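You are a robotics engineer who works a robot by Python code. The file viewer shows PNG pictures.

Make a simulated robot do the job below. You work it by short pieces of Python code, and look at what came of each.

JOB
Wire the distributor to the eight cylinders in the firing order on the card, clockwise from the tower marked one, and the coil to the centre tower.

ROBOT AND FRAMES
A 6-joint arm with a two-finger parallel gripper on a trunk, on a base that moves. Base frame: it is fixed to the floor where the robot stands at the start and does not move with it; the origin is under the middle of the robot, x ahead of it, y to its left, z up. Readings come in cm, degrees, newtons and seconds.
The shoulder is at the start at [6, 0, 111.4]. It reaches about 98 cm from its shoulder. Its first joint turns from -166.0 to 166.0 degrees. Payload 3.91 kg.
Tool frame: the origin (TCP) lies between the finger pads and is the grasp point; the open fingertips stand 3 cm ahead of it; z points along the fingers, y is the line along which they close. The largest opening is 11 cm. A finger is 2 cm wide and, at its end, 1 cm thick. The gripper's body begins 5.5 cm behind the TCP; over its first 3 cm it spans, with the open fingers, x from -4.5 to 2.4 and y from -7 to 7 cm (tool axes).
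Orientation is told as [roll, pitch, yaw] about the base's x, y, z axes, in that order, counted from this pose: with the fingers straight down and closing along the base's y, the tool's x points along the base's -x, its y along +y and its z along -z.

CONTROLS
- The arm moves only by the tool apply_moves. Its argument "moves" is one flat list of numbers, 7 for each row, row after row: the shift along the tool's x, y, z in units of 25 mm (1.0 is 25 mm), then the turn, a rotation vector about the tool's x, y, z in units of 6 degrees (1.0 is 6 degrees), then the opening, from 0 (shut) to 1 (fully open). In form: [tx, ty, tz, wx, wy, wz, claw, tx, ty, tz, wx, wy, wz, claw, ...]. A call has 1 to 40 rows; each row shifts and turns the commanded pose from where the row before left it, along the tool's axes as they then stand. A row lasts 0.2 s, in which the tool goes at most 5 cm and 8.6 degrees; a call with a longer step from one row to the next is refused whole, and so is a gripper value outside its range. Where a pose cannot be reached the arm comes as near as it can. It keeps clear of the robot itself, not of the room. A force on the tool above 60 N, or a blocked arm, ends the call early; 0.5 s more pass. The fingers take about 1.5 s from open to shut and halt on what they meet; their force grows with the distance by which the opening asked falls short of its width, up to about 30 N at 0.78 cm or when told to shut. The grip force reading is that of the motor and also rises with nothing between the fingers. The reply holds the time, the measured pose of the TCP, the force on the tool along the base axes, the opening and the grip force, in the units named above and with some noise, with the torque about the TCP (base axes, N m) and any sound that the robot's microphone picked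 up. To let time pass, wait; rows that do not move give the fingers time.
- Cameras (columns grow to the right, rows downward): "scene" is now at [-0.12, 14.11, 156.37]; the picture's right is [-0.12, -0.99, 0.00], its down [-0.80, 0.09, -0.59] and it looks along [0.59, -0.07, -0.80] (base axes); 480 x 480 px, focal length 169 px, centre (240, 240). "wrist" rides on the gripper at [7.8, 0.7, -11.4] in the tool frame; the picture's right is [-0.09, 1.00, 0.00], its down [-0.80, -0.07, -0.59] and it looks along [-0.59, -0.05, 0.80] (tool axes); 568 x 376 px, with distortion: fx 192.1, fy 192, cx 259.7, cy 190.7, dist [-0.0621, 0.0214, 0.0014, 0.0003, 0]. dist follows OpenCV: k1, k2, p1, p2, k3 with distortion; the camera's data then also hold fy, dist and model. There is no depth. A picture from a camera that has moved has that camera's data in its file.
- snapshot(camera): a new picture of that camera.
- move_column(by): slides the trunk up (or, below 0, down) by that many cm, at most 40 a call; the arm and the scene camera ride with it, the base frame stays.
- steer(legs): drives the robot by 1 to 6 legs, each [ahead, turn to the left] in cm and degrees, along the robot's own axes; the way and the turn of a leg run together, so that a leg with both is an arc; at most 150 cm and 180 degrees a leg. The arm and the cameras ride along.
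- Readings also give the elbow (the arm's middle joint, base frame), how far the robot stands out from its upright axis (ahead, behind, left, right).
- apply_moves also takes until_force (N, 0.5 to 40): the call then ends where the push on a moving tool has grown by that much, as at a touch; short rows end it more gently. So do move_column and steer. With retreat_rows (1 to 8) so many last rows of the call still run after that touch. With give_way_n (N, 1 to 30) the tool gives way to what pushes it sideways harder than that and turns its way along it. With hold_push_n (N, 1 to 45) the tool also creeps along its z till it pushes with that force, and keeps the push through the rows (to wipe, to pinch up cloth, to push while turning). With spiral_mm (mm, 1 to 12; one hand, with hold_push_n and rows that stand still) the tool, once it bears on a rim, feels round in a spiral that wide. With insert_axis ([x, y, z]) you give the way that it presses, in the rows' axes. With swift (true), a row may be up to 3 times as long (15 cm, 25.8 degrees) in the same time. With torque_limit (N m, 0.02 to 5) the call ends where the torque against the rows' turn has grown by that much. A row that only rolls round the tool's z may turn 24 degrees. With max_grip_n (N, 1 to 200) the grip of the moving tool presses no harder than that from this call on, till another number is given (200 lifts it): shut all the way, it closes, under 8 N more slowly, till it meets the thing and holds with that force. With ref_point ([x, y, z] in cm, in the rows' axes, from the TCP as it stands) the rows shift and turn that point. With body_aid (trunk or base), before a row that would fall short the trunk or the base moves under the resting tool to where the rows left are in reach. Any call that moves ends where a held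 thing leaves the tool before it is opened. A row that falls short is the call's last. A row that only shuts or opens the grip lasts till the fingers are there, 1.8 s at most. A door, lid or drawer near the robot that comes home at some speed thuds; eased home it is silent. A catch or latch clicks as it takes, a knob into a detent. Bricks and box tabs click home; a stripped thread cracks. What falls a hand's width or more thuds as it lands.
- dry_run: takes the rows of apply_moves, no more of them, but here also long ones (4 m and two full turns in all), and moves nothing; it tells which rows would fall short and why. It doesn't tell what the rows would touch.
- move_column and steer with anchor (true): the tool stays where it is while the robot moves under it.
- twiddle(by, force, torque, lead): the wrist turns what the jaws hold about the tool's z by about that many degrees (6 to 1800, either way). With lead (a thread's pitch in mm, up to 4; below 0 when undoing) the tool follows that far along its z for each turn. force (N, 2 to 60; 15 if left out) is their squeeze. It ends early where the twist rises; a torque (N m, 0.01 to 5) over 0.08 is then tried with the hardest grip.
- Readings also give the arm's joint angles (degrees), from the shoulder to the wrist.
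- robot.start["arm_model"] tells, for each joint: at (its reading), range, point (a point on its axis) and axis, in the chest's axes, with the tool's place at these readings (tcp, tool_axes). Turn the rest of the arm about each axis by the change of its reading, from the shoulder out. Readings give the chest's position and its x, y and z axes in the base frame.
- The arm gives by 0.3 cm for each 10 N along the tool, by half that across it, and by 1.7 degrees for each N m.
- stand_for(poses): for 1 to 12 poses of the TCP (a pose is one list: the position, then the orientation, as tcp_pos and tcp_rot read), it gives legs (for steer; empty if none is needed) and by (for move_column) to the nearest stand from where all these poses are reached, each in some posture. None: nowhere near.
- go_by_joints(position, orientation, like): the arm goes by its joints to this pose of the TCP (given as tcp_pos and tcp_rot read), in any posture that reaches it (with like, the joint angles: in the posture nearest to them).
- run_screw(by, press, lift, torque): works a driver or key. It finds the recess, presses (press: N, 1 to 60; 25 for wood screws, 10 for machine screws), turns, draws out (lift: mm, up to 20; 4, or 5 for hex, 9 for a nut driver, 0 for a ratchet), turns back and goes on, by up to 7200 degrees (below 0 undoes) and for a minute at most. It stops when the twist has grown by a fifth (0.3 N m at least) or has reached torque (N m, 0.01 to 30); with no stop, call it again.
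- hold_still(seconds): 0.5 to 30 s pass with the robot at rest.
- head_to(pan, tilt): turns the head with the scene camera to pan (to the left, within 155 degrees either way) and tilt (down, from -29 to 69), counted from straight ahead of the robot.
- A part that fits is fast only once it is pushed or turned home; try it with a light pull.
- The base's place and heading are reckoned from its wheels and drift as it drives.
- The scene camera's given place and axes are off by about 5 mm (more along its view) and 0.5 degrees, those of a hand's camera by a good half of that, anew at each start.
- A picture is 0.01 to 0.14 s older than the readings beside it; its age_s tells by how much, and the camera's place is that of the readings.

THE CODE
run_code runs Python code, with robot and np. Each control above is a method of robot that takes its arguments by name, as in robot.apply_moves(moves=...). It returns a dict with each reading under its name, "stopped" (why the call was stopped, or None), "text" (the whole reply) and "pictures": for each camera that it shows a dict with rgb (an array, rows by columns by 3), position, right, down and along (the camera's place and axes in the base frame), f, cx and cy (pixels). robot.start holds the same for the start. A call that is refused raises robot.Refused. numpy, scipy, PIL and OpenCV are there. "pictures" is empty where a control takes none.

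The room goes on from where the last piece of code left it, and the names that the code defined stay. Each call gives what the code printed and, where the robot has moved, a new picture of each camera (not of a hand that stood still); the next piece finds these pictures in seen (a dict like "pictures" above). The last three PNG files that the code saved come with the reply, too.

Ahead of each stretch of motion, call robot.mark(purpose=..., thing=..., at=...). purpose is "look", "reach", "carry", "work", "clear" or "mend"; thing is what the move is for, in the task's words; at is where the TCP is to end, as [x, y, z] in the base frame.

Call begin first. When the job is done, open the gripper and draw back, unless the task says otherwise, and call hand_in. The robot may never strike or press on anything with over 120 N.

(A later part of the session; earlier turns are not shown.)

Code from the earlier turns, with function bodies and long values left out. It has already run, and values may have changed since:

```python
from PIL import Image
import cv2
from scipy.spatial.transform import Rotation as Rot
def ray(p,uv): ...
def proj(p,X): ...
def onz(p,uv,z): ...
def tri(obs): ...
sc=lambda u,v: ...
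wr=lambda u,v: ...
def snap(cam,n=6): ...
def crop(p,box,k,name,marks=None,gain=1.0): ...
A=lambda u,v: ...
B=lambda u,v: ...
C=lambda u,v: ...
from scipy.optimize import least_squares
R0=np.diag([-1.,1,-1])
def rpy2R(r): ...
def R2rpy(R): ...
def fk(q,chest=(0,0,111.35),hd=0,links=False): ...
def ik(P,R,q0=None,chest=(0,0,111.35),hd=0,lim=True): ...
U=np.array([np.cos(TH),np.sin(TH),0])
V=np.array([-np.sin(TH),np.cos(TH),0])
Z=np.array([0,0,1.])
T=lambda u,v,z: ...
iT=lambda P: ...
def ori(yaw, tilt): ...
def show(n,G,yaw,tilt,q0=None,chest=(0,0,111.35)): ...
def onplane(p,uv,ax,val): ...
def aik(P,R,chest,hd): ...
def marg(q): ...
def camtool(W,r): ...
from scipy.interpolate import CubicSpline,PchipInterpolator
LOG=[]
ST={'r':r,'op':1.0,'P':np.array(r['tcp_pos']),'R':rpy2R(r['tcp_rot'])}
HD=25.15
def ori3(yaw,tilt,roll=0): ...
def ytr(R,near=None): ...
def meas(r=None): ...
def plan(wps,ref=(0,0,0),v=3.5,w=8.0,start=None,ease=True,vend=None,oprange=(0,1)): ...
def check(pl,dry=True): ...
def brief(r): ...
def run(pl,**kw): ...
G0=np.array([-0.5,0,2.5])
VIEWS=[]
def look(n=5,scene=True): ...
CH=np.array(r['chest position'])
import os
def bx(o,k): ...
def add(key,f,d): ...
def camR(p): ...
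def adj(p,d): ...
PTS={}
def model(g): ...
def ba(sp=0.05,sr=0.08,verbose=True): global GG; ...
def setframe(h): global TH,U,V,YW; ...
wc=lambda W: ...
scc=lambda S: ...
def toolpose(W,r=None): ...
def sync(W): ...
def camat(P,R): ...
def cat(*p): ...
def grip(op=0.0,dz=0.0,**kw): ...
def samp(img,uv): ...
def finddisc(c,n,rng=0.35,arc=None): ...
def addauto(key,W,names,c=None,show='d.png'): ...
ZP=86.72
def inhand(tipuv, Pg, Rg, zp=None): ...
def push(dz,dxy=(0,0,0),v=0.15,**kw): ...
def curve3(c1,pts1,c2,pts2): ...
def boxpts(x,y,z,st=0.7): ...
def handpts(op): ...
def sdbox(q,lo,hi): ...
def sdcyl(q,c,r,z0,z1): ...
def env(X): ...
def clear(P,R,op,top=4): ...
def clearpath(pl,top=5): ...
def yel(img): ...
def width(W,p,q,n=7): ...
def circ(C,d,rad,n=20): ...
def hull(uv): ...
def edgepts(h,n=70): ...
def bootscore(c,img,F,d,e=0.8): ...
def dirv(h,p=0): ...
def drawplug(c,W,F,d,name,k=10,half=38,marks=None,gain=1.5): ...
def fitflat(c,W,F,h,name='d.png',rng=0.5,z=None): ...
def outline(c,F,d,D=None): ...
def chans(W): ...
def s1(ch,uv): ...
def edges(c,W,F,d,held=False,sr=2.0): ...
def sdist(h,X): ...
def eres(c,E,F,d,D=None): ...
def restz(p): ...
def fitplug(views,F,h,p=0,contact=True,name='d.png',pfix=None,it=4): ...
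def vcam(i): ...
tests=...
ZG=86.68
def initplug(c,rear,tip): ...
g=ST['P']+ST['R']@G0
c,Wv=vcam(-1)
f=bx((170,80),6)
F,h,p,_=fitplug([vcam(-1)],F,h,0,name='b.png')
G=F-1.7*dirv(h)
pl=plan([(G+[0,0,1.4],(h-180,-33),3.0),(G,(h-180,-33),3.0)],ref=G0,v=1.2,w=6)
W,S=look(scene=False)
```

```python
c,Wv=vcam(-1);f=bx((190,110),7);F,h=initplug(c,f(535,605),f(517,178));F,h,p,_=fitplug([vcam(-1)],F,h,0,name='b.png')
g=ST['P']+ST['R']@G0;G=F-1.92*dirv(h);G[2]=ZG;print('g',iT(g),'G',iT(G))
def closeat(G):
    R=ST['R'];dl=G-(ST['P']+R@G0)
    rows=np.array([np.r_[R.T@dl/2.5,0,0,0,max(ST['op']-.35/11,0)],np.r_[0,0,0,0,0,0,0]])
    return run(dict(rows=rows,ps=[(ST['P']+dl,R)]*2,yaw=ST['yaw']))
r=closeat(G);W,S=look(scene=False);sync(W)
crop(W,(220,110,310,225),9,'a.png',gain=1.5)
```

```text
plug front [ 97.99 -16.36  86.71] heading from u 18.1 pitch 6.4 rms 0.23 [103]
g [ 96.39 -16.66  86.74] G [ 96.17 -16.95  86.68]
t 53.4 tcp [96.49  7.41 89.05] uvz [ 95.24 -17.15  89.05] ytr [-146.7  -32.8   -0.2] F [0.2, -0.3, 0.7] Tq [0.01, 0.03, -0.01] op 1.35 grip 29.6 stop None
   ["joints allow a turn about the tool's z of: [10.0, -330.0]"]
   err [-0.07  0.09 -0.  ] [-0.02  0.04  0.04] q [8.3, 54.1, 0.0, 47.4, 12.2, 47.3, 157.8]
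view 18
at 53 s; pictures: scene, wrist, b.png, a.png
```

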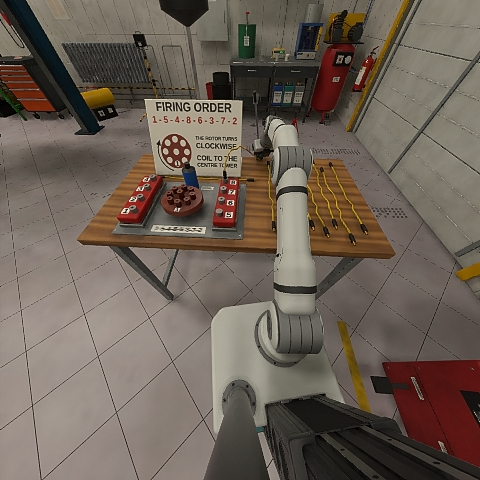

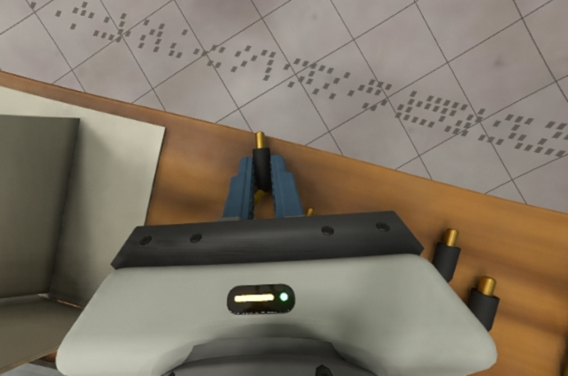

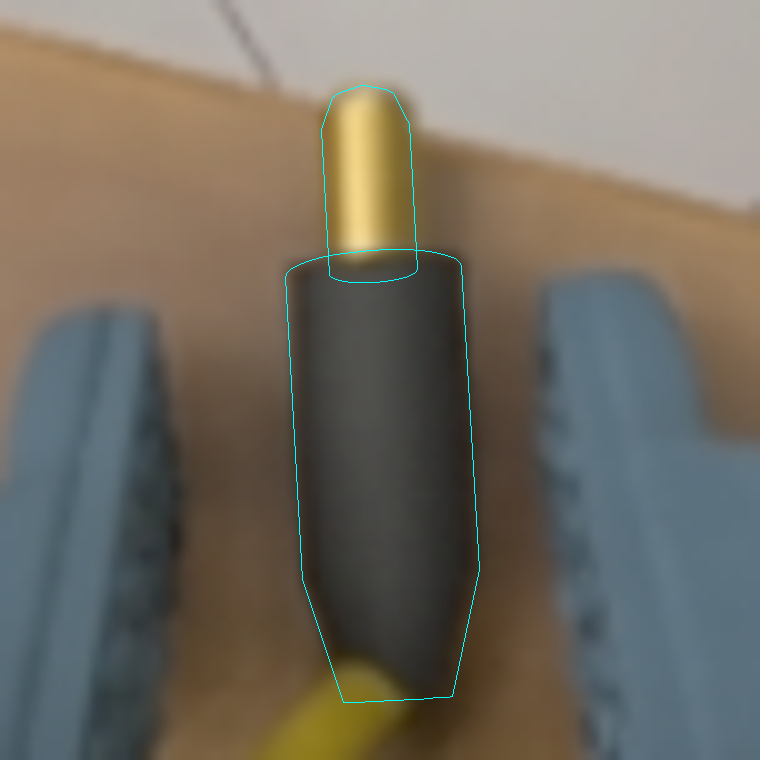

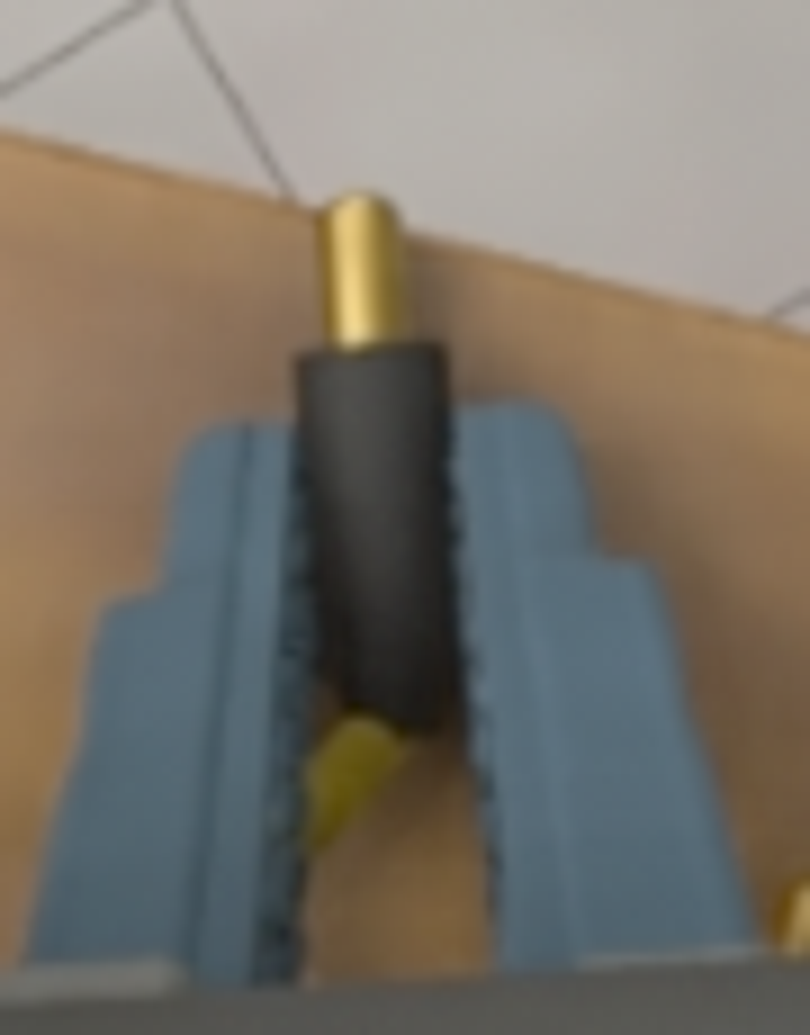

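```python
_edges0=edges
def edges(c,W,F,d,held=False,sr=2.0):
    E=_edges0(c,W,F,d,held,sr);f0=proj(c,F);ax=proj(c,F+d)-f0;ax/=np.linalg.norm(ax);px=c['f']/np.linalg.norm(F-c['position']);out=[]
    for k,x in E:
        lat=abs((x-f0)@[ax[1],-ax[0]])/px;t=(x-f0)@ax/px
        if k==0 and t>-.6 and lat<.45:
            if lat<.24: out.append((2,x))
        else: out.append((k,x))
    return out
def eres(c,E,F,d,D=None):
    hs=outline(c,F,d,D);out=[]
    for k in(0,1,2):
        X=np.array([e[1] for e in E if e[0]==k])
        if not len(X): continue
        if k<2: out.append(sdist(hs[k],X))
        else: out.append(2*(sdist(hs[0],X) if d@(c['position']-F)<0 else -sdist(hs[1],X))-2*PB)
    return np.concatenate(out)
PB=0.0
def fitplug(views,F,h,p=0,contact=.02,name='d.png',pfix=None,it=4,held=False,quiet=False):
    x=np.r_[F,h,p]
    for k in range(it):
        Es=[edges(c,W,x[:3],dirv(*x[3:]),held=held,sr=3 if k==0 else 1.6) for c,W in views]
        def f(x):
            e=[eres(c,E,x[:3],dirv(*x[3:]))/.35 for (c,W),E in zip(views,Es)]
            if contact: e.append([(x[2]-restz(x[4]))/contact])
            if pfix is not None: e.append([(x[4]-pfix)/.02])
            return np.concatenate(e)
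        o=least_squares(f,x,loss='soft_l1',x_scale=[.1,.1,.1,2,2],jac=lambda x:np.stack([(f(x+dx)-f(x-dx))/(2*dx.sum()) for dx in np.diag([.01,.01,.01,.3,.3])],1));x=o.x
    if not quiet: print('plug front',iT(x[:3]),'heading from u %.1f pitch %.1f'%(x[3]-YW,x[4]),'above rest %.2f'%(x[2]-restz(x[4])),'rms %.3f'%(np.sqrt((o.fun**2).mean())*.35),[len(E) for E in Es])
    if name: drawplug(*views[-1],x[:3],dirv(*x[3:]),name,marks=None)
    return x[:3],x[3],x[4],Es
fits=[fitplug([v],F_,h_,pfix=0,name=None,quiet=True) for v,F_,h_ in tests]
for t,f_ in zip(tests,fits):
    c=t[0][0];X=np.array([e[1] for e in f_[3][0] if e[0]==2]);d=dirv(f_[1]);w=(f_[0]-c['position']);print('theta %.0f'%np.degrees(np.arccos(d@w/np.linalg.norm(w))),'dist %.1f'%np.linalg.norm(w),sdist(outline(c,f_[0],d)[0],X).mean().round(2))
print('flat, free')
for v,F_,h_ in tests: fitplug([v],F_,h_,name=None,contact=0)
for i in(17,18):
    print('view',i)
    for p0 in(-12,-6,0,6): fitplug([vcam(i)],F,h,p0,pfix=p0,contact=0,name=None,held=i==18)
    fitplug([vcam(i)],F,h,-8,contact=0,held=i==18,name='a.png' if i==17 else 'b.png')
```

```text
theta 75 dist 21.7 -0.08
theta 72 dist 17.6 -0.07
theta 70 dist 16.7 0.0
theta 57 dist 19.7 0.07
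theta 63 dist 20.3 -0.03
theta 64 dist 25.7 -0.01
theta 71 dist 18.5 -0.06
theta 80 dist 24.6 -0.07
flat, free
plug front [ 45.02 -17.84  86.62] heading from u 179.3 pitch -1.3 above rest -0.16 rms 0.164 [103]
plug front [ 45.   -17.85  86.68] heading from u 179.4 pitch -0.8 above rest -0.08 rms 0.138 [102]
plug front [ 45.02 -17.88  86.59] heading from u 179.5 pitch 0.7 above rest -0.13 rms 0.131 [103]
plug front [ 92.86 -21.59  86.82] heading from u 0.1 pitch 0.4 above rest 0.10 rms 0.148 [98]
plug front [ 91.37 -26.01  86.79] heading from u -1.1 pitch 0.1 above rest 0.07 rms 0.135 [99]
plug front [ 94.29 -33.86  86.72] heading from u 3.0 pitch -0.0 above rest 0.00 rms 0.172 [99]
plug front [ 44.58 -25.13  86.71] heading from u -181.7 pitch -0.8 above rest -0.04 rms 0.170 [102]
plug front [ 47.49 -36.19  86.71] heading from u -177.2 pitch -0.3 above rest -0.02 rms 0.209 [100]
view 17
plug front [ 98.07 -16.35  87.48] heading from u 17.8 pitch -12.0 above rest 0.25 rms 0.397 [92]
plug front [ 98.07 -16.34  87.21] heading from u 17.8 pitch -6.0 above rest 0.22 rms 0.330 [96]
plug front [ 98.03 -16.35  86.87] heading from u 17.9 pitch 0.0 above rest 0.15 rms 0.314 [99]
plug front [ 97.99 -16.36  86.7 ] heading from u 18.1 pitch 6.0 above rest -0.02 rms 0.234 [100]
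plug front [ 97.99 -16.36  86.69] heading from u 18.1 pitch 6.0 above rest -0.02 rms 0.234 [100]
view 18
plug front [ 98.19 -16.09  86.41] heading from u 21.9 pitch -12.0 above rest -0.82 rms 0.549 [49]
plug front [ 98.15 -16.1   86.32] heading from u 21.7 pitch -6.0 above rest -0.67 rms 0.423 [52]
plug front [ 98.09 -16.12  86.29] heading from u 21.4 pitch 0.0 above rest -0.43 rms 0.454 [59]
plug front [ 97.96 -16.17  86.78] heading from u 21.1 pitch 6.0 above rest 0.06 rms 0.343 [55]
plug front [ 97.98 -16.16  86.63] heading from u 21.2 pitch 5.1 above rest -0.08 rms 0.381 [57]
at 53 s; pictures: a.png, b.png
```

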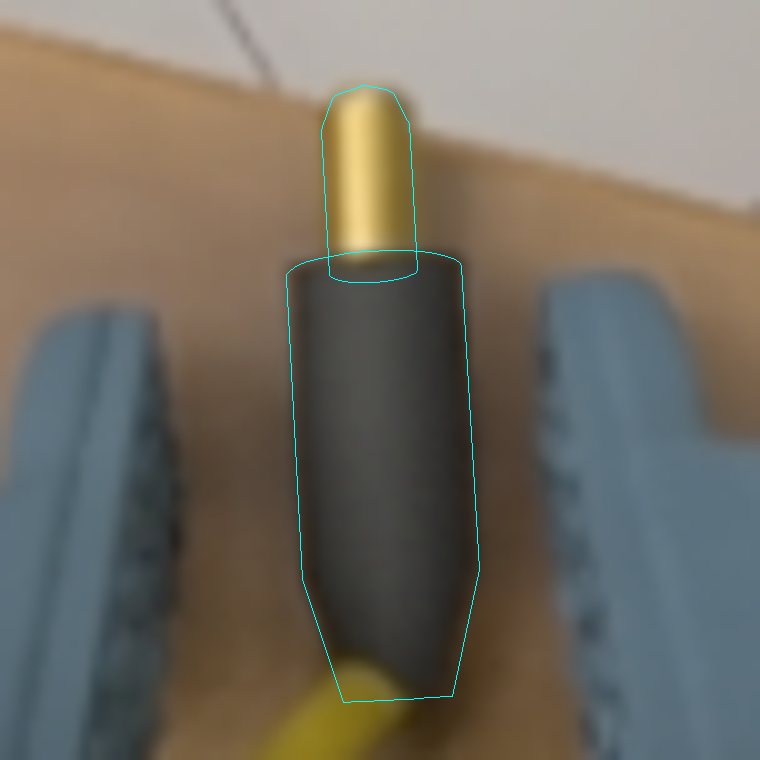

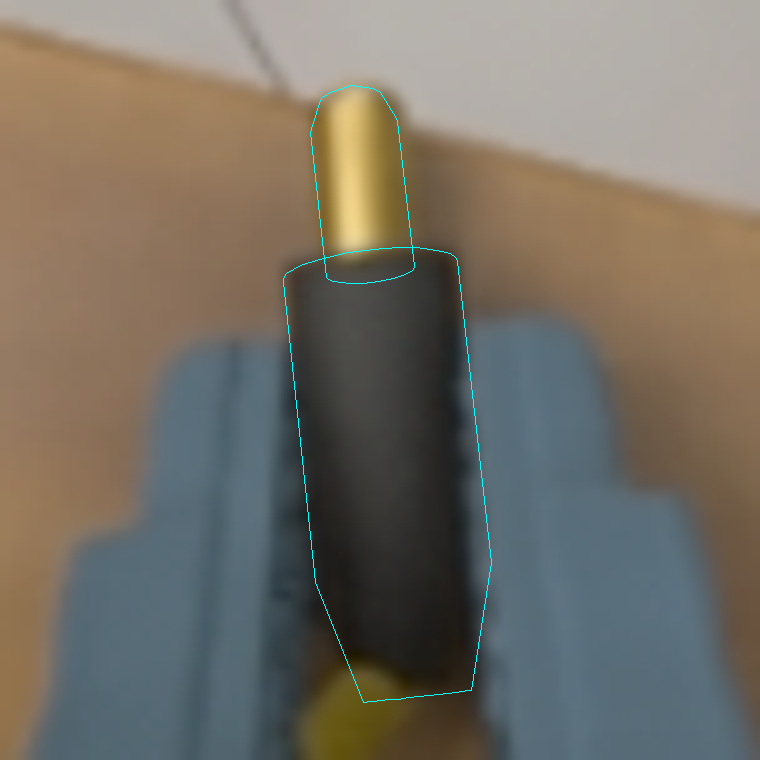

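```python
Fg,hg,pg,_=fitplug([vcam(18)],F,h,1.5,pfix=1.5,held=True,name=None)
Pg,Rg=toolpose(VIEWS[18]['W'],VIEWS[18]['r']);DIR=Rg.T@dirv(hg,pg);FC=Rg.T@(Fg-Pg);TIP=FC+1.56*DIR;print(FC,DIR,TIP)
def insori(yaw,DIR):
    # tilt and roll that put the pin straight down
    o=least_squares(lambda x:(ori3(yaw,*x)@DIR)[:2],[45,0]);return (yaw,*o.x)
A4=insori(YW,DIR);print(A4)
robot.mark(purpose='carry',thing='lead from cylinder 8 to the fourth tower clockwise from one',at=(PTS['T4']-ori3(*A4)@TIP).tolist())
g=ST['P']+ST['R']@G0
pl=plan([(g+T(-1.5,0.3,6),(-143,-30)),(T(81,-7,114),(-100,-5)),(T(66,10,113),(-20,25)),(T(57.5,16.3,103.5),(YW-3,46,A4[2]))],ref=G0,v=4,w=8);check(pl);clearpath(pl)
```

```text
plug front [ 98.01 -16.15  86.71] heading from u 21.1 pitch 1.5 above rest -0.01 rms 0.446 [59]
[ 1.19 -0.03  3.57] [ 0.82 -0.04  0.56] [ 2.48 -0.1   4.45]
(14.6, np.float64(55.59027415867948), np.float64(2.4565503365345385))
UNREACH [3, 4, 5, 6, 7, 8, 9, 10, 11, 12, 13, 14, 15, 16, 17]
26 rows; q min [-45.  13.  30. -49.  51.  71.] max [  8.  54.  96.  12. 106. 158.] maxstep [35. 15. 12. 33. 36. 80.]
would fall short: row 5, 6, 7, 8, 9, 10, 11, 12, 13, 14, 15, 16, 17, 18, 19, 20, 21, 22, 23, 24, 25, 26 (row 5: the arm is stretched; short by 3.0 cm and 4.0 degrees; another posture of the arm reaches the last pose; with body_aid the robot looks for a place from which the rows are in reach)
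clear [(2.04, 'tip', 'table', 0), (3.69, 'body', 'card', 2), (3.87, 'tip', 'card', 5), (4.41, 'finger', 'table', 0), (4.66, 'finger', 'card', 4)]
at 53 s; pictures: scene, wrist
```

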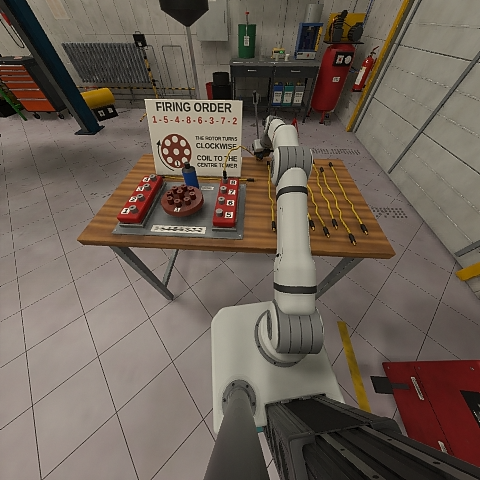

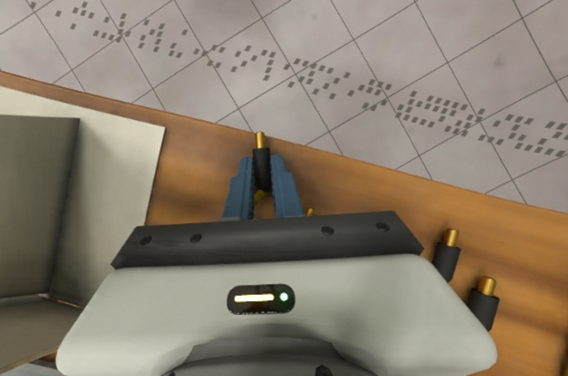

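```python
def sw(yaw,lu,lv):
    # spin (base yaw) and lean of the fingers toward the bench's u and v, degrees
    l=lu*U+lv*V;return Rot.from_rotvec(np.radians(np.cross(l,Z))).as_matrix()@Rot.from_euler('z',yaw,degrees=True).as_matrix()@R0
def isw(R,near):
    z=R[:,2];t=np.degrees(np.arccos(np.clip(-z[2],-1,1)));hh=np.array([z[0],z[1],0]);hh=hh/(np.linalg.norm(hh)+1e-12)*t
    M=Rot.from_rotvec(np.radians(np.cross(hh,Z))).as_matrix().T@R@R0.T;y=np.degrees(np.arctan2(M[1,0],M[0,0]))
    return np.array([y+360*round((near-y)/360),hh@U,hh@V])
def SW(y,lu,lv): return ('sw',y,lu,lv)
def plan(wps,ref=(0,0,0),v=3.5,w=8.0,start=None,ease=True,op0=None):
    ref=np.array(ref,float);P0,Rs=start or (ST['P'],ST['R'])
    pts=np.array([P0+Rs@ref]+[np.array(x[0],float) for x in wps])
    an=[np.array(x[1][1:],float) if isinstance(x[1][0],str) else isw(ori3(*x[1]),x[1][0]) for x in wps];an=np.array([isw(Rs,ST['yaw'])]+an)
    ops=[ST['op'] if op0 is None else op0/11]
    for x in wps: ops.append(ops[-1] if len(x)<3 or x[2] is None else x[2]/11)
    d=[max(np.linalg.norm(pts[i+1]-pts[i])/v,np.linalg.norm(an[i+1]-an[i])/w,.05) for i in range(len(wps))]
    t=np.r_[0,np.cumsum(d)]
    fp=PchipInterpolator(t,pts);fa=PchipInterpolator(t,an)
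    ss=np.linspace(0,t[-1],400);Rr=np.array([sw(*x) for x in fa(ss)]);Pr=fp(ss);Pt=Pr-Rr@ref
    dr=Rot.from_matrix(np.einsum('nji,njk->nik',Rr[:-1],Rr[1:])).magnitude()*57.3
    c=np.r_[0,np.cumsum(np.maximum(np.maximum(np.linalg.norm(np.diff(Pt,axis=0),axis=1)/v,dr/w),1e-9))]
    if ease and c[-1]>1.5:
        n=int(np.ceil(c[-1]+1.5-1e-6));wt=np.ones(n);wt[0]=.5;wt[-1]=.33
        if n>2: wt[-2]=.67
    else: n=max(1,int(np.ceil(c[-1]-1e-3)));wt=np.ones(n)
    sv=np.interp(np.cumsum(wt)/wt.sum()*c[-1],c,ss)
    rows=[];ps=[];P,R=P0,Rs
    for x in sv:
        Rn=sw(*fa(x));Pn=fp(x)-Rn@ref
        rows.append(np.r_[R.T@(Pn-P)/2.5,np.degrees(Rot.from_matrix(R.T@Rn).as_rotvec())/6,np.clip(np.interp(x,t,ops),0,1)])
        P,R=Pn,Rn;ps.append((P,R))
    return dict(rows=np.array(rows),ps=ps,yaw=an[-1][0])
print(np.abs(sw(*isw(ori3(30,40,5),30))-ori3(30,40,5)).max(),isw(ori3(YW,45),YW))
pl=plan([(g+T(-2.5,0.3,6),SW(-142,32,9)),(T(80,-7,110),SW(-95,30,8)),(T(66,10,111),SW(-25,38,4)),(T(57.5,16.3,103.5),(YW-2,48,A4[2]))],ref=G0,v=4,w=8);check(pl,False);clearpath(pl)
print(robot.dry_run(moves=pl['rows'].ravel().tolist())['text'])
```

```text
8.223421943398534e-13 [14.6 45.   0. ]
24 rows; q min [-45.  12.  48. -52.  48.  84.] max [  8.  52.  98.  11.  62. 158.] maxstep [3. 4. 4. 6. 3. 5.]
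clear [(1.91, 'tip', 'table', 0), (3.43, 'body', 'card', 2), (3.77, 'tip', 'card', 4), (4.25, 'finger', 'table', 0), (4.71, 'finger', 'card', 4)]
every row is in reach
at 53 s; pictures: scene, wrist
```

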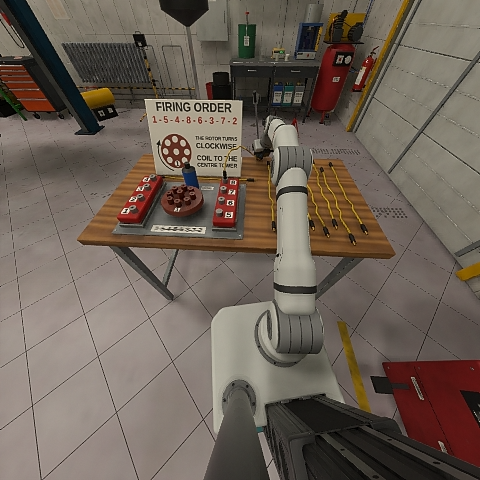

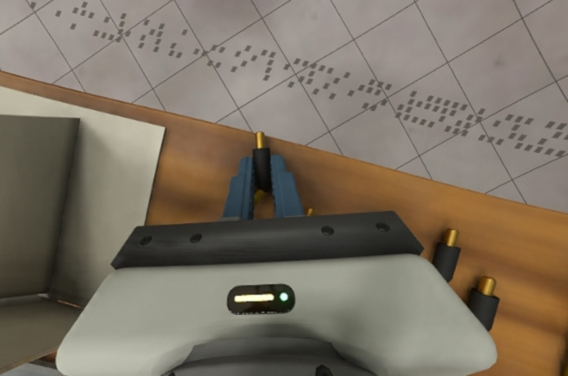

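```python
r=run(pl);W,S=look();sync(W)
crop(W,(150,40,400,230),5,'a.png',gain=1.4);crop(S,(130,120,290,240),8,'b.png',gain=1.4)
```

```text
t 58.7 tcp [ 49.39  29.51 104.69] uvz [ 55.23  16.11 104.69] ytr [12.6 48.3  2.5] F [-0.1, 0.7, -0.1] Tq [0.02, 0.01, 0.01] op 1.35 grip 29.5 stop None
   ["joints allow a turn about the tool's z of: [80.0, -260.0]"]
   err [-0.02 -0.22 -0.11] [ 0.13 -0.24  0.02] q [-45.4, 11.9, 0.0, 99.0, -52.6, 50.9, 87.2]
view 19
at 59 s; pictures: scene, wrist, a.png, b.png
```

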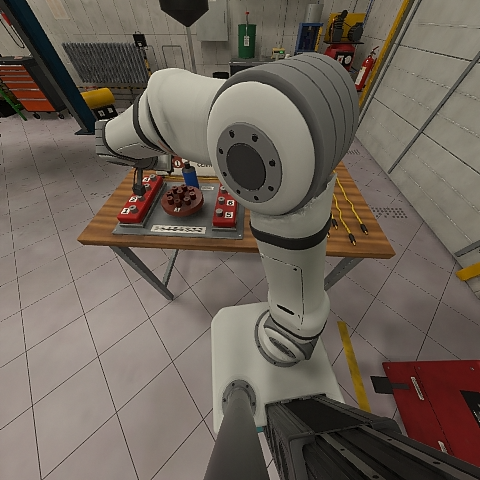

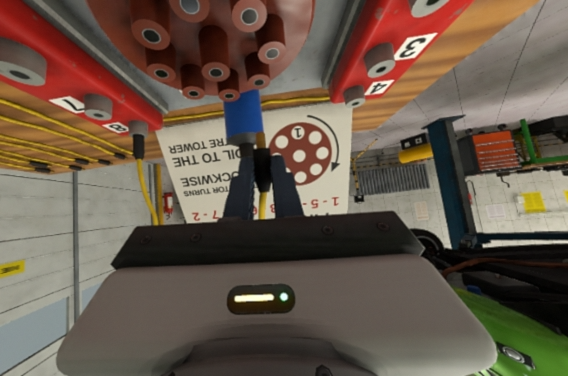

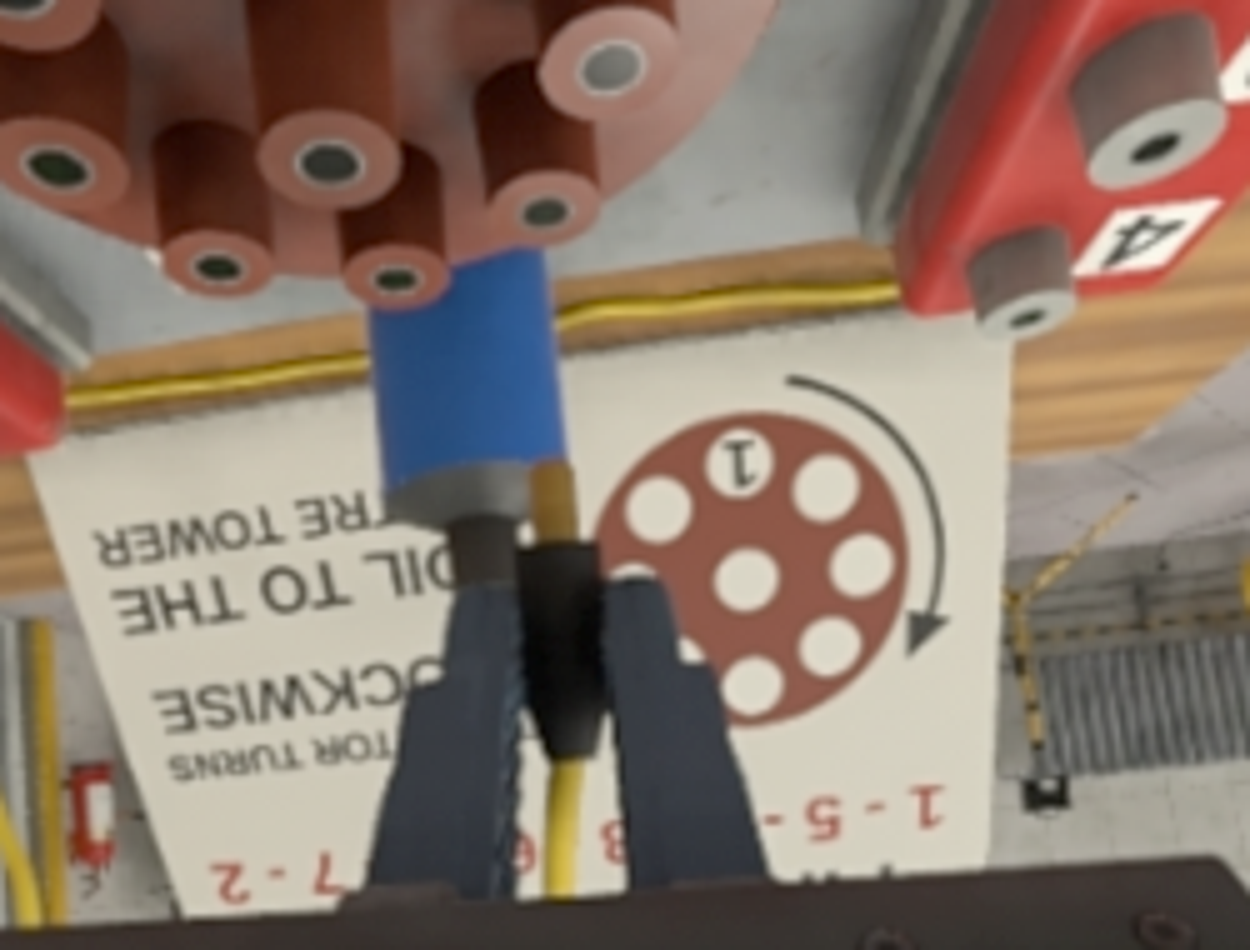

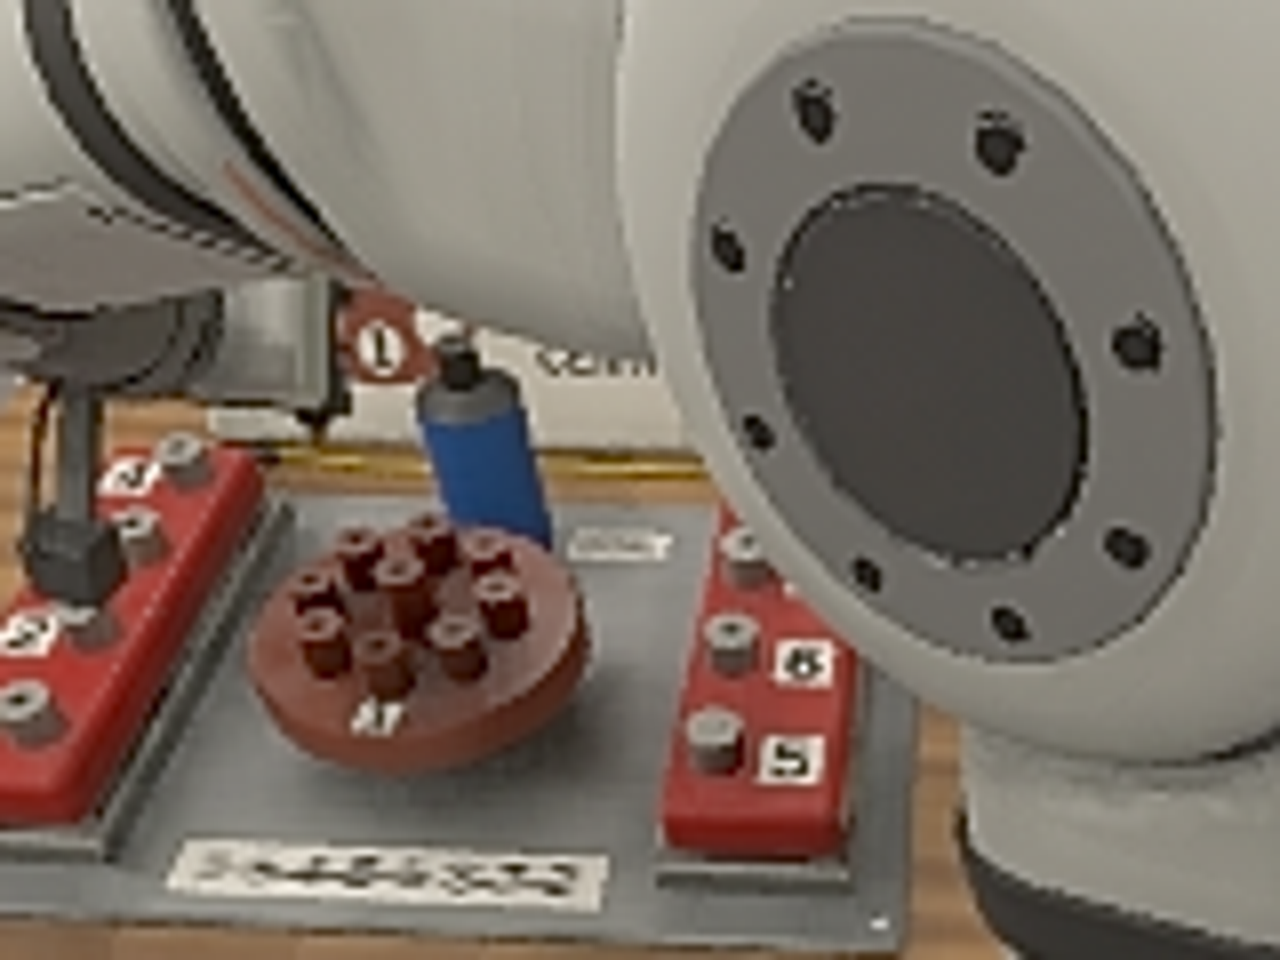

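```python
addauto('w19',W,['T2','T3','T4','T5','T6','T7','T8','TC','c3','c4','c7','c6'],show='d.png')
ba()
c,Wv=vcam(-1);P,R=toolpose(W,ST['r']);d=R@DIR;Fw=P+R@FC
drawplug(c,W,Fw,d,'a.png',gain=2)
Pv,Rv=toolpose(VIEWS[6]['W'],VIEWS[6]['r']);d1=np.array([.707,0,.707]);drawplug(vcam(6)[0],VIEWS[6]['W'],Pv+Rv@(np.array([2.,.01,4.87])-1.56*d1),Rv@d1,'b.png',gain=2)
```

```text
w19 T2 [249.28  16.85] shift [ 2.31 -0.56] q 83
w19 T3 [272.28  53.73] shift [ 2.02 -0.56] q 66
w19 T4 [259.13  82.61] shift [ 1.68 -0.42] q 70
w19 T5 [229.28  96.06] shift [ 1.56 -0.19] q 68
w19 T6 [193.71  93.71] shift [ 1.58 -0.2 ] q 79
w19 T7 [161.59  73.88] shift [ 1.79 -0.26] q 81
w19 T8 [151.61  36.32] shift [ 2.25 -0.47] q 79
w19 TC [216.1   72.97] shift [ 2.03 -0.24] q 79
w19 c3 [381.07  69.71] shift [ 0.85 -0.24] q 137
w19 c4 [355.54 103.68] shift [ 0.72 -0.2 ] q 120
w19 c7 [ 98.53 115.46] shift [1.14 0.42] q 90
w19 c6 [19.98 75.06] shift [1.88 0.56] q 84
S1 rms 0.15 max 0.43 coil [ 0.   -0.    0.    0.01  0.    0.01]
W1 rms 0.18 max 0.35 T5 [ 0.01  0.   -0.    0.    0.03 -0.01]
s1 rms 0.14 max 0.45 T3 [ 0.    0.   -0.   -0.01  0.01  0.01]
w0 rms 0.13 max 0.36 T7 [ 0.   -0.01 -0.03  0.    0.06 -0.06]
w1 rms 0.06 max 0.09 c5 [-0.03  0.01 -0.01 -0.01 -0.01  0.  ]
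w19 rms 0.07 max 0.18 c7 [-0.04  0.02  0.01 -0.01 -0.04  0.03]
w5 rms 0.07 max 0.15 c8 [ 0.02 -0.01  0.01  0.02 -0.04  0.01]
w6 rms 0.06 max 0.11 c8 [ 0.03 -0.06 -0.02  0.04  0.02  0.01]
fing [ 0.29 -0.29  0.2   0.19 -0.08 -0.   -0.35 -0.02 -0.24  0.65  0.11 -0.13] [-0.03 -0.2   0.07]
w [-0.34 -0.06  0.03  0.04  0.19 -0.15] +- [0.03 0.05 0.04 0.08 0.07 0.07]
s [ 0.39 -0.09 -0.2   0.18  0.41  0.53]
G [49.41 26.85 14.59  4.4  94.95  0.07 95.75 -7.59  6.38 15.29 93.97 -0.01] 
+- [0.05 0.05 0.08 0.01 0.05 0.1  0.06 0.03 0.01 0.03 0.05 0.02]
bR [42.78  1.6  87.31] [41.8  -9.23 87.31]
coil [62.66 30.27 98.95] [68.27 13.5  98.95]
at 59 s; pictures: d.png, a.png, b.png
```

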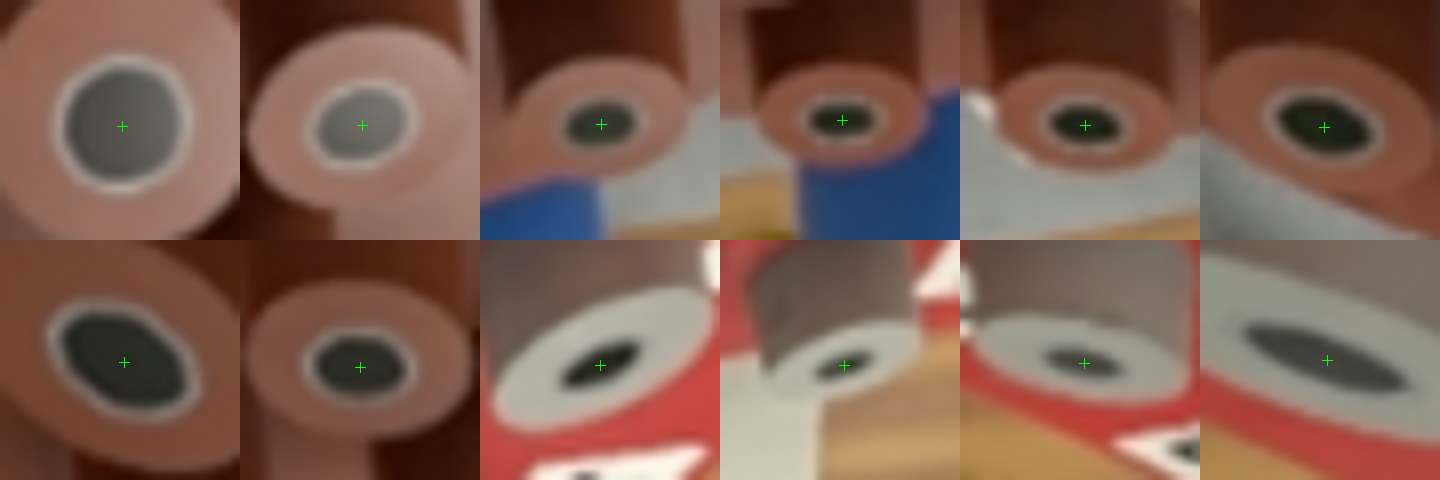

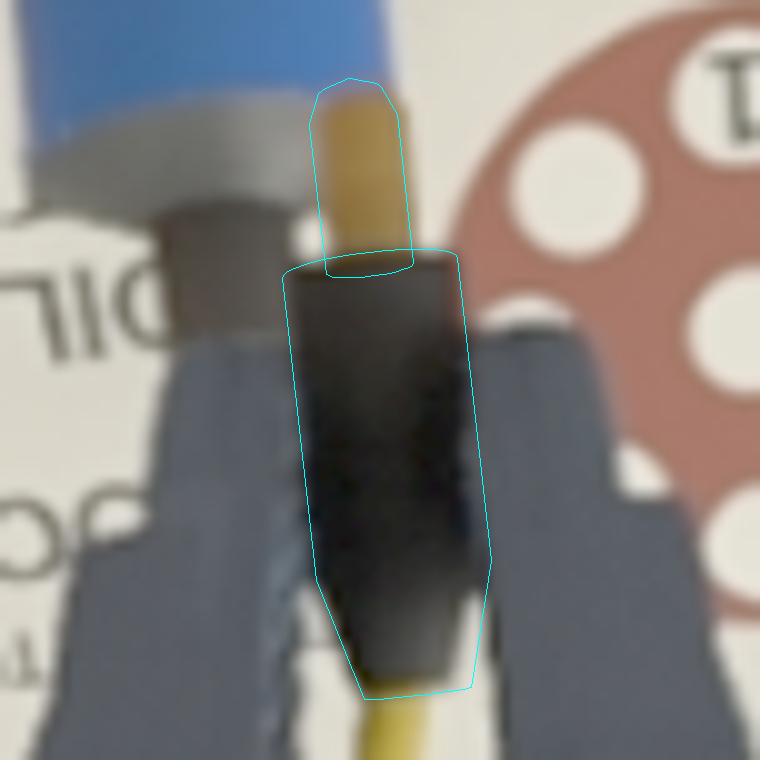

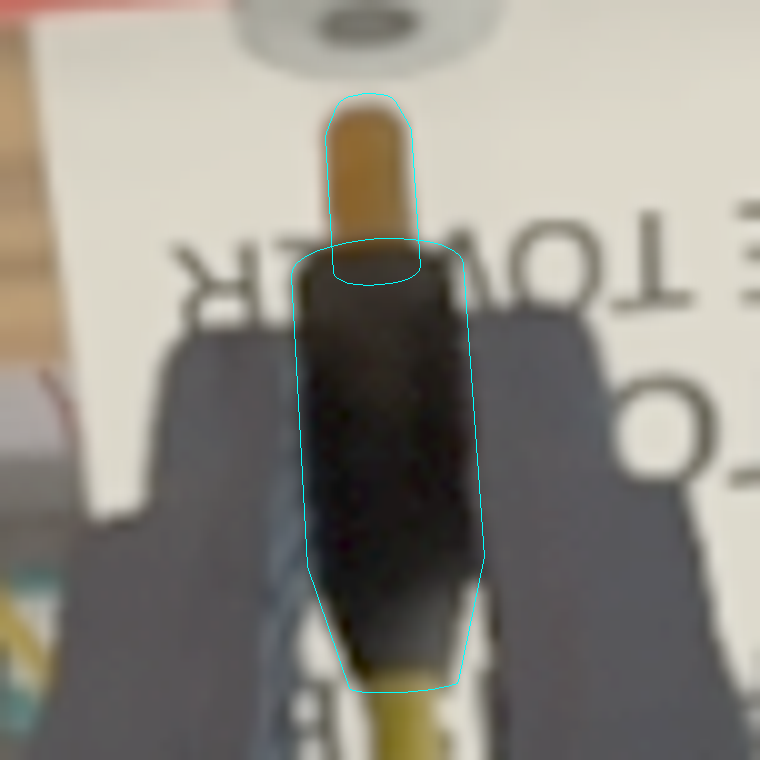

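```python
DIR[1]=-0.005;DIR/=np.linalg.norm(DIR);TIP[1]=-0.04;FC=TIP-1.56*DIR
A4=insori(YW,DIR);print(A4)
def hoverview(n,name='a.png'):
    W=VIEWS[-1]['W'];c=camat(ST['P'],ST['R']);tip=ST['P']+ST['R']@TIP;print('tip - socket',iT(tip-PTS[n]))
    rad=1.2 if n[0]=='c' and n!='coil' else .95
    from PIL import ImageDraw
    box=(222,95,302,205);k=10;crop(W,box,k,name,gain=1.7,marks=proj(c,[PTS[n],tip]));im=Image.open(name);dr=ImageDraw.Draw(im)
    d=ST['R']@DIR
    for h in list(outline(c,tip-1.56*d,d))+[proj(c,circ(PTS[n],Z,rad,32))]:
        dr.line([tuple(x) for x in (np.r_[h,h[:1]]-box[:2])*k],fill=(0,255,255))
    im.save(name)
pl=plan([(PTS['T4']+[0,0,0.5],A4)],ref=TIP,v=2.2,w=5);check(pl,False);clearpath(pl)
r=run(pl);W,S=look(scene=False);sync(W);hoverview('T4')
```

```text
(14.6, np.float64(55.590274153653255), np.float64(0.2867393426096261))
4 rows; q min [-47.  12. 100. -70.  48.  90.] max [-46.  15. 106. -56.  50. 103.] maxstep [1. 1. 3. 7. 1. 6.]
clear [(2.59, 'tip', 'T4', 3), (2.68, 'tip', 'TC', 3), (2.89, 'tip', 'T5', 3), (3.09, 'tip', 'T3', 3), (3.37, 'finger', 'TC', 3)]
t 60.0 tcp [49.44 30.14 99.89] uvz [55.44 16.7  99.89] ytr [14.6 55.6  0.4] F [-0.9, -0.4, 0.4] Tq [-0.02, -0.01, 0.0] op 1.35 grip 29.9 stop None
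   ["joints allow a turn about the tool's z of: [70.0, -270.0]"]
   err [ 0.01  0.05 -0.12] [ 0.11  0.02 -0.02] q [-47.1, 14.8, 0.0, 106.1, -69.7, 47.8, 103.2]
view 20
tip - socket [0.12 0.01 0.45]
at 60 s; pictures: scene, wrist, a.png
```

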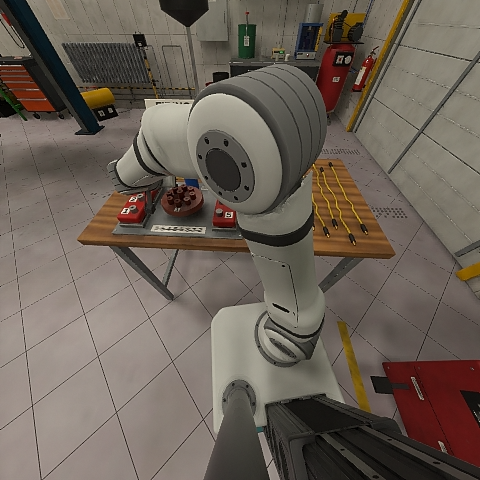

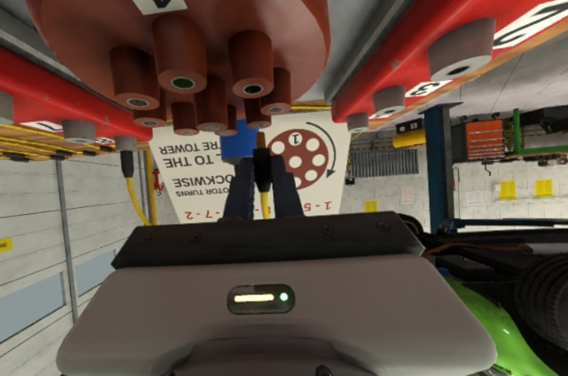

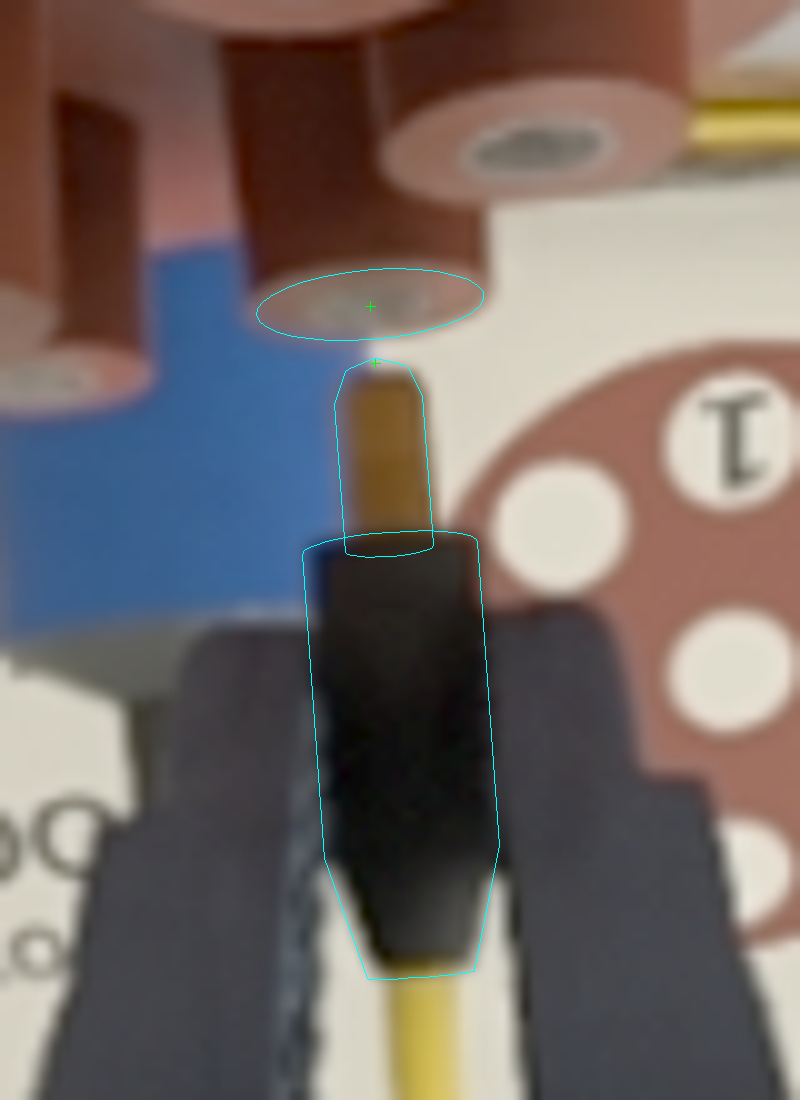

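```python
def insert(n,du=0,dv=0,depth=2.2):
    a=ytr(ST['R'],ST['yaw']);X=PTS[n]+du*U+dv*V
    robot.mark(purpose='work',thing='press the plug home in '+NAMES[n],at=(X-1.56*Z-ST['R']@TIP).tolist())
    p1=plan([(X+[0,0,0.15],a)],ref=TIP,v=0.3,ease=False);p2=plan([(X+[0,0,-0.8],a)],ref=TIP,v=0.24,ease=False,start=p1['ps'][-1])
    r=run(cat(p1,p2),until_force=6)
    if r['stopped']: return r,False
    r=run(plan([(X+[0,0,-depth],a)],ref=TIP,v=0.2,ease=False),until_force=28)
    P,R=meas(r);print('tip',iT(P+R@TIP-PTS[n]))
    return r,'snap' in r['text']
NAMES={**{'c%d'%i:'cylinder %d'%i for i in range(1,9)},**{'T%d'%i:'tower %d clockwise from one'%i for i in range(1,9)},'TC':'the centre tower','coil':'the coil'}
r,ok=insert('T4',-0.05,-0.06);print(ok)
W,S=look(scene=False);CP,CR=ST['P'].copy(),ST['R'].copy();sync(W);hoverview('T4')
```

```text
t 62.1 tcp [49.14 29.93 99.17] uvz [55.1  16.58 99.17] ytr [14.7 55.8  0.6] F [0.6, 0.0, -0.1] Tq [0.02, -0.04, 0.04] op 1.35 grip 29.7 stop stopped in row 6: the force on the tool changed by as much as was asked; the commanded pose now lies on the row's line, as far along as the tool got
   ["joints allow a turn about the tool's z of: [60.0, -270.0]", "stopped in row 6: the force on the tool changed by as much as was asked; the commanded pose now lies on the row's line, as far along as the tool got"]
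   err [0. 0. 0.] [0. 0. 0.] q [-47.4, 15.0, 0.0, 107.2, -71.3, 47.6, 105.4]
False
view 21
tip - socket [-0.22 -0.05 -0.2 ]
at 62 s; pictures: scene, wrist, a.png
```

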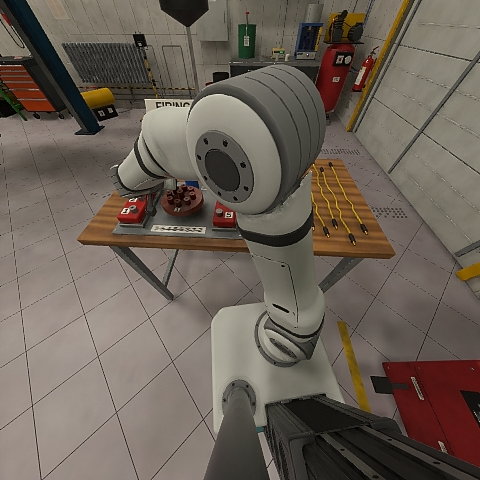

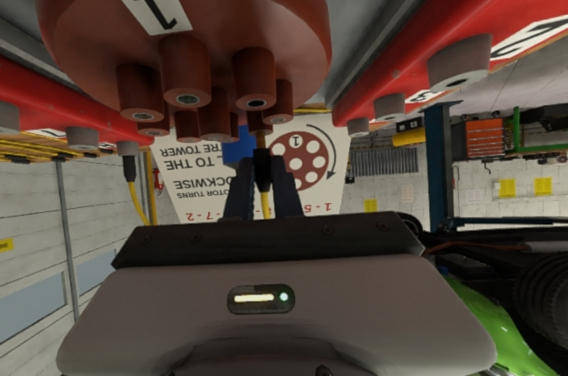

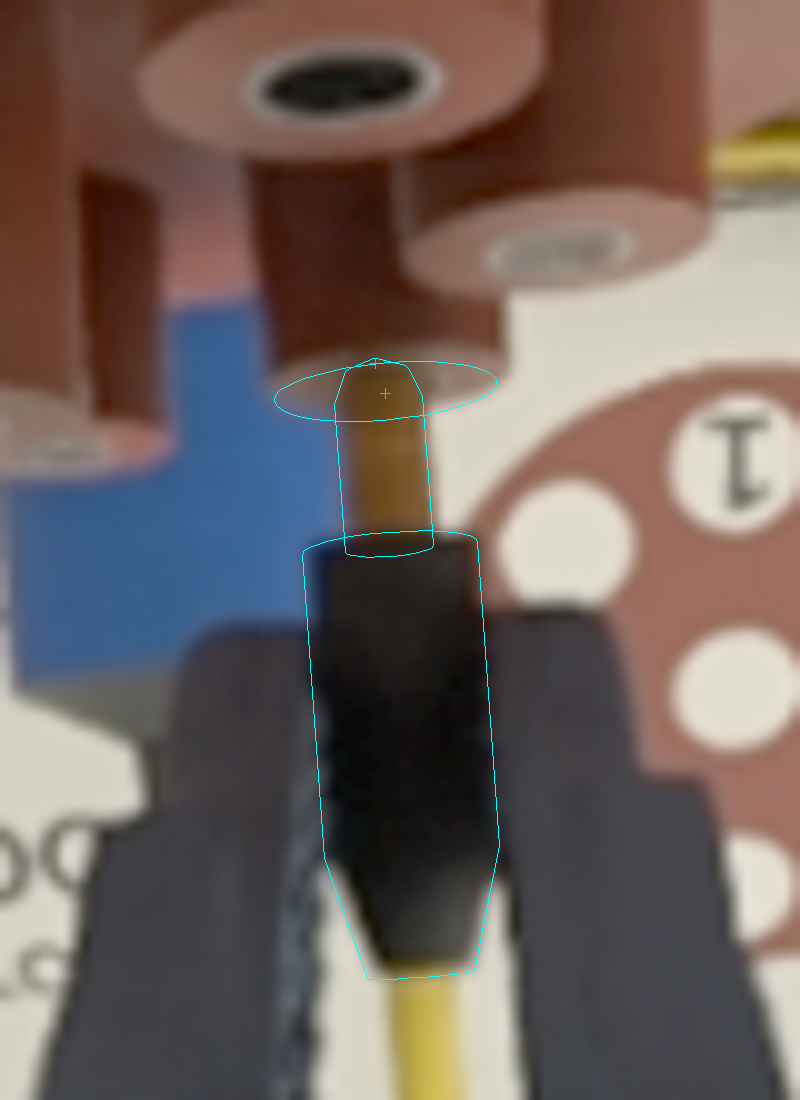

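```python
def pnp(i,names,show=None,quiet=True):
    v=VIEWS[i];W=v['W'];P,R=toolpose(W,v['r']);x=np.zeros(6)
    po=lambda x:(P+x[:3],cv2.Rodrigues(np.radians(x[3:]))[0]@R)
    for it in range(2):
        c=camat(*po(x));c['rgb']=W['rgb'];ob=[]
        for n in names:
            uv=proj(c,PTS[n])
            if 6<uv[0]<562 and 6<uv[1]<370:
                uv,d,q=finddisc(c,n,rng=.35 if it==0 else .1)
                if q>15: ob.append((n,uv))
        f=lambda x:np.r_[(proj(camat(*po(x)),[PTS[n] for n,_ in ob])-[u for _,u in ob]).ravel()/.2,x[:3]/.08,x[3:]/.12]
        o=least_squares(f,x,loss='cauchy',f_scale=1.5 if it else 6);x=o.x
    rs=o.fun[:-6].reshape(-1,2)*.2
    print('pnp shift uvz',iT(x[:3]),x[3:],{n:round(float(np.linalg.norm(e)),1) for (n,_),e in zip(ob,rs)})
    return po(x)
for i in(19,20,21):
    P,R=pnp(i,['T1','T2','T3','T8','T7','T6','c2','c3','c4','c7','c6']);print(iT(P+R@TIP-PTS['T4']))
```

```text
pnp shift uvz [ 0.04 -0.03  0.02] [ 0.04  0.03 -0.04] {'T2': 0.1, 'T3': 0.1, 'T8': 0.1, 'T7': 0.1, 'T6': 0.1, 'c3': 0.0, 'c4': 0.0, 'c7': 0.1, 'c6': 0.1}
[-0.71 -0.42  4.95]
pnp shift uvz [ 0.02 -0.   -0.01] [-0.01 -0.02 -0.12] {'T1': 0.1, 'T2': 0.1, 'T3': 0.1, 'T8': 0.2, 'T7': 0.2, 'T6': 1.7, 'c2': 0.0, 'c3': 0.1, 'c4': 1.6, 'c7': 0.2}
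[ 0.14 -0.    0.44]
pnp shift uvz [ 0.13 -0.05  0.02] [ 0.04  0.01 -0.28] {'T1': 0.0, 'T2': 0.4, 'T3': 3.2, 'T8': 0.2, 'T7': 0.3, 'T6': 1.6, 'c2': 0.1, 'c3': 0.5, 'c4': 1.6, 'c7': 1.7}
[-0.09 -0.12 -0.18]
at 62 s; pictures: none, as the robot has not moved
```

```python
W=snap('wrist',20)
im=Image.new('RGB',(1440,720))
for j,w_ in enumerate([VIEWS[20]['W'],W]):
    crop(w_,(243,118,279,154),20,'/tmp/t.png',gain=1.6);im.paste(Image.open('/tmp/t.png'),(720*j,0))
im.save('a.png');os.remove('/tmp/t.png')
print(LOG[-1]['ft_force'],LOG[-1]['wrist_torque'])
```

```text
[0.6, 0.0, -0.1] [0.02, -0.04, 0.04]
at 62 s; pictures: a.png
```

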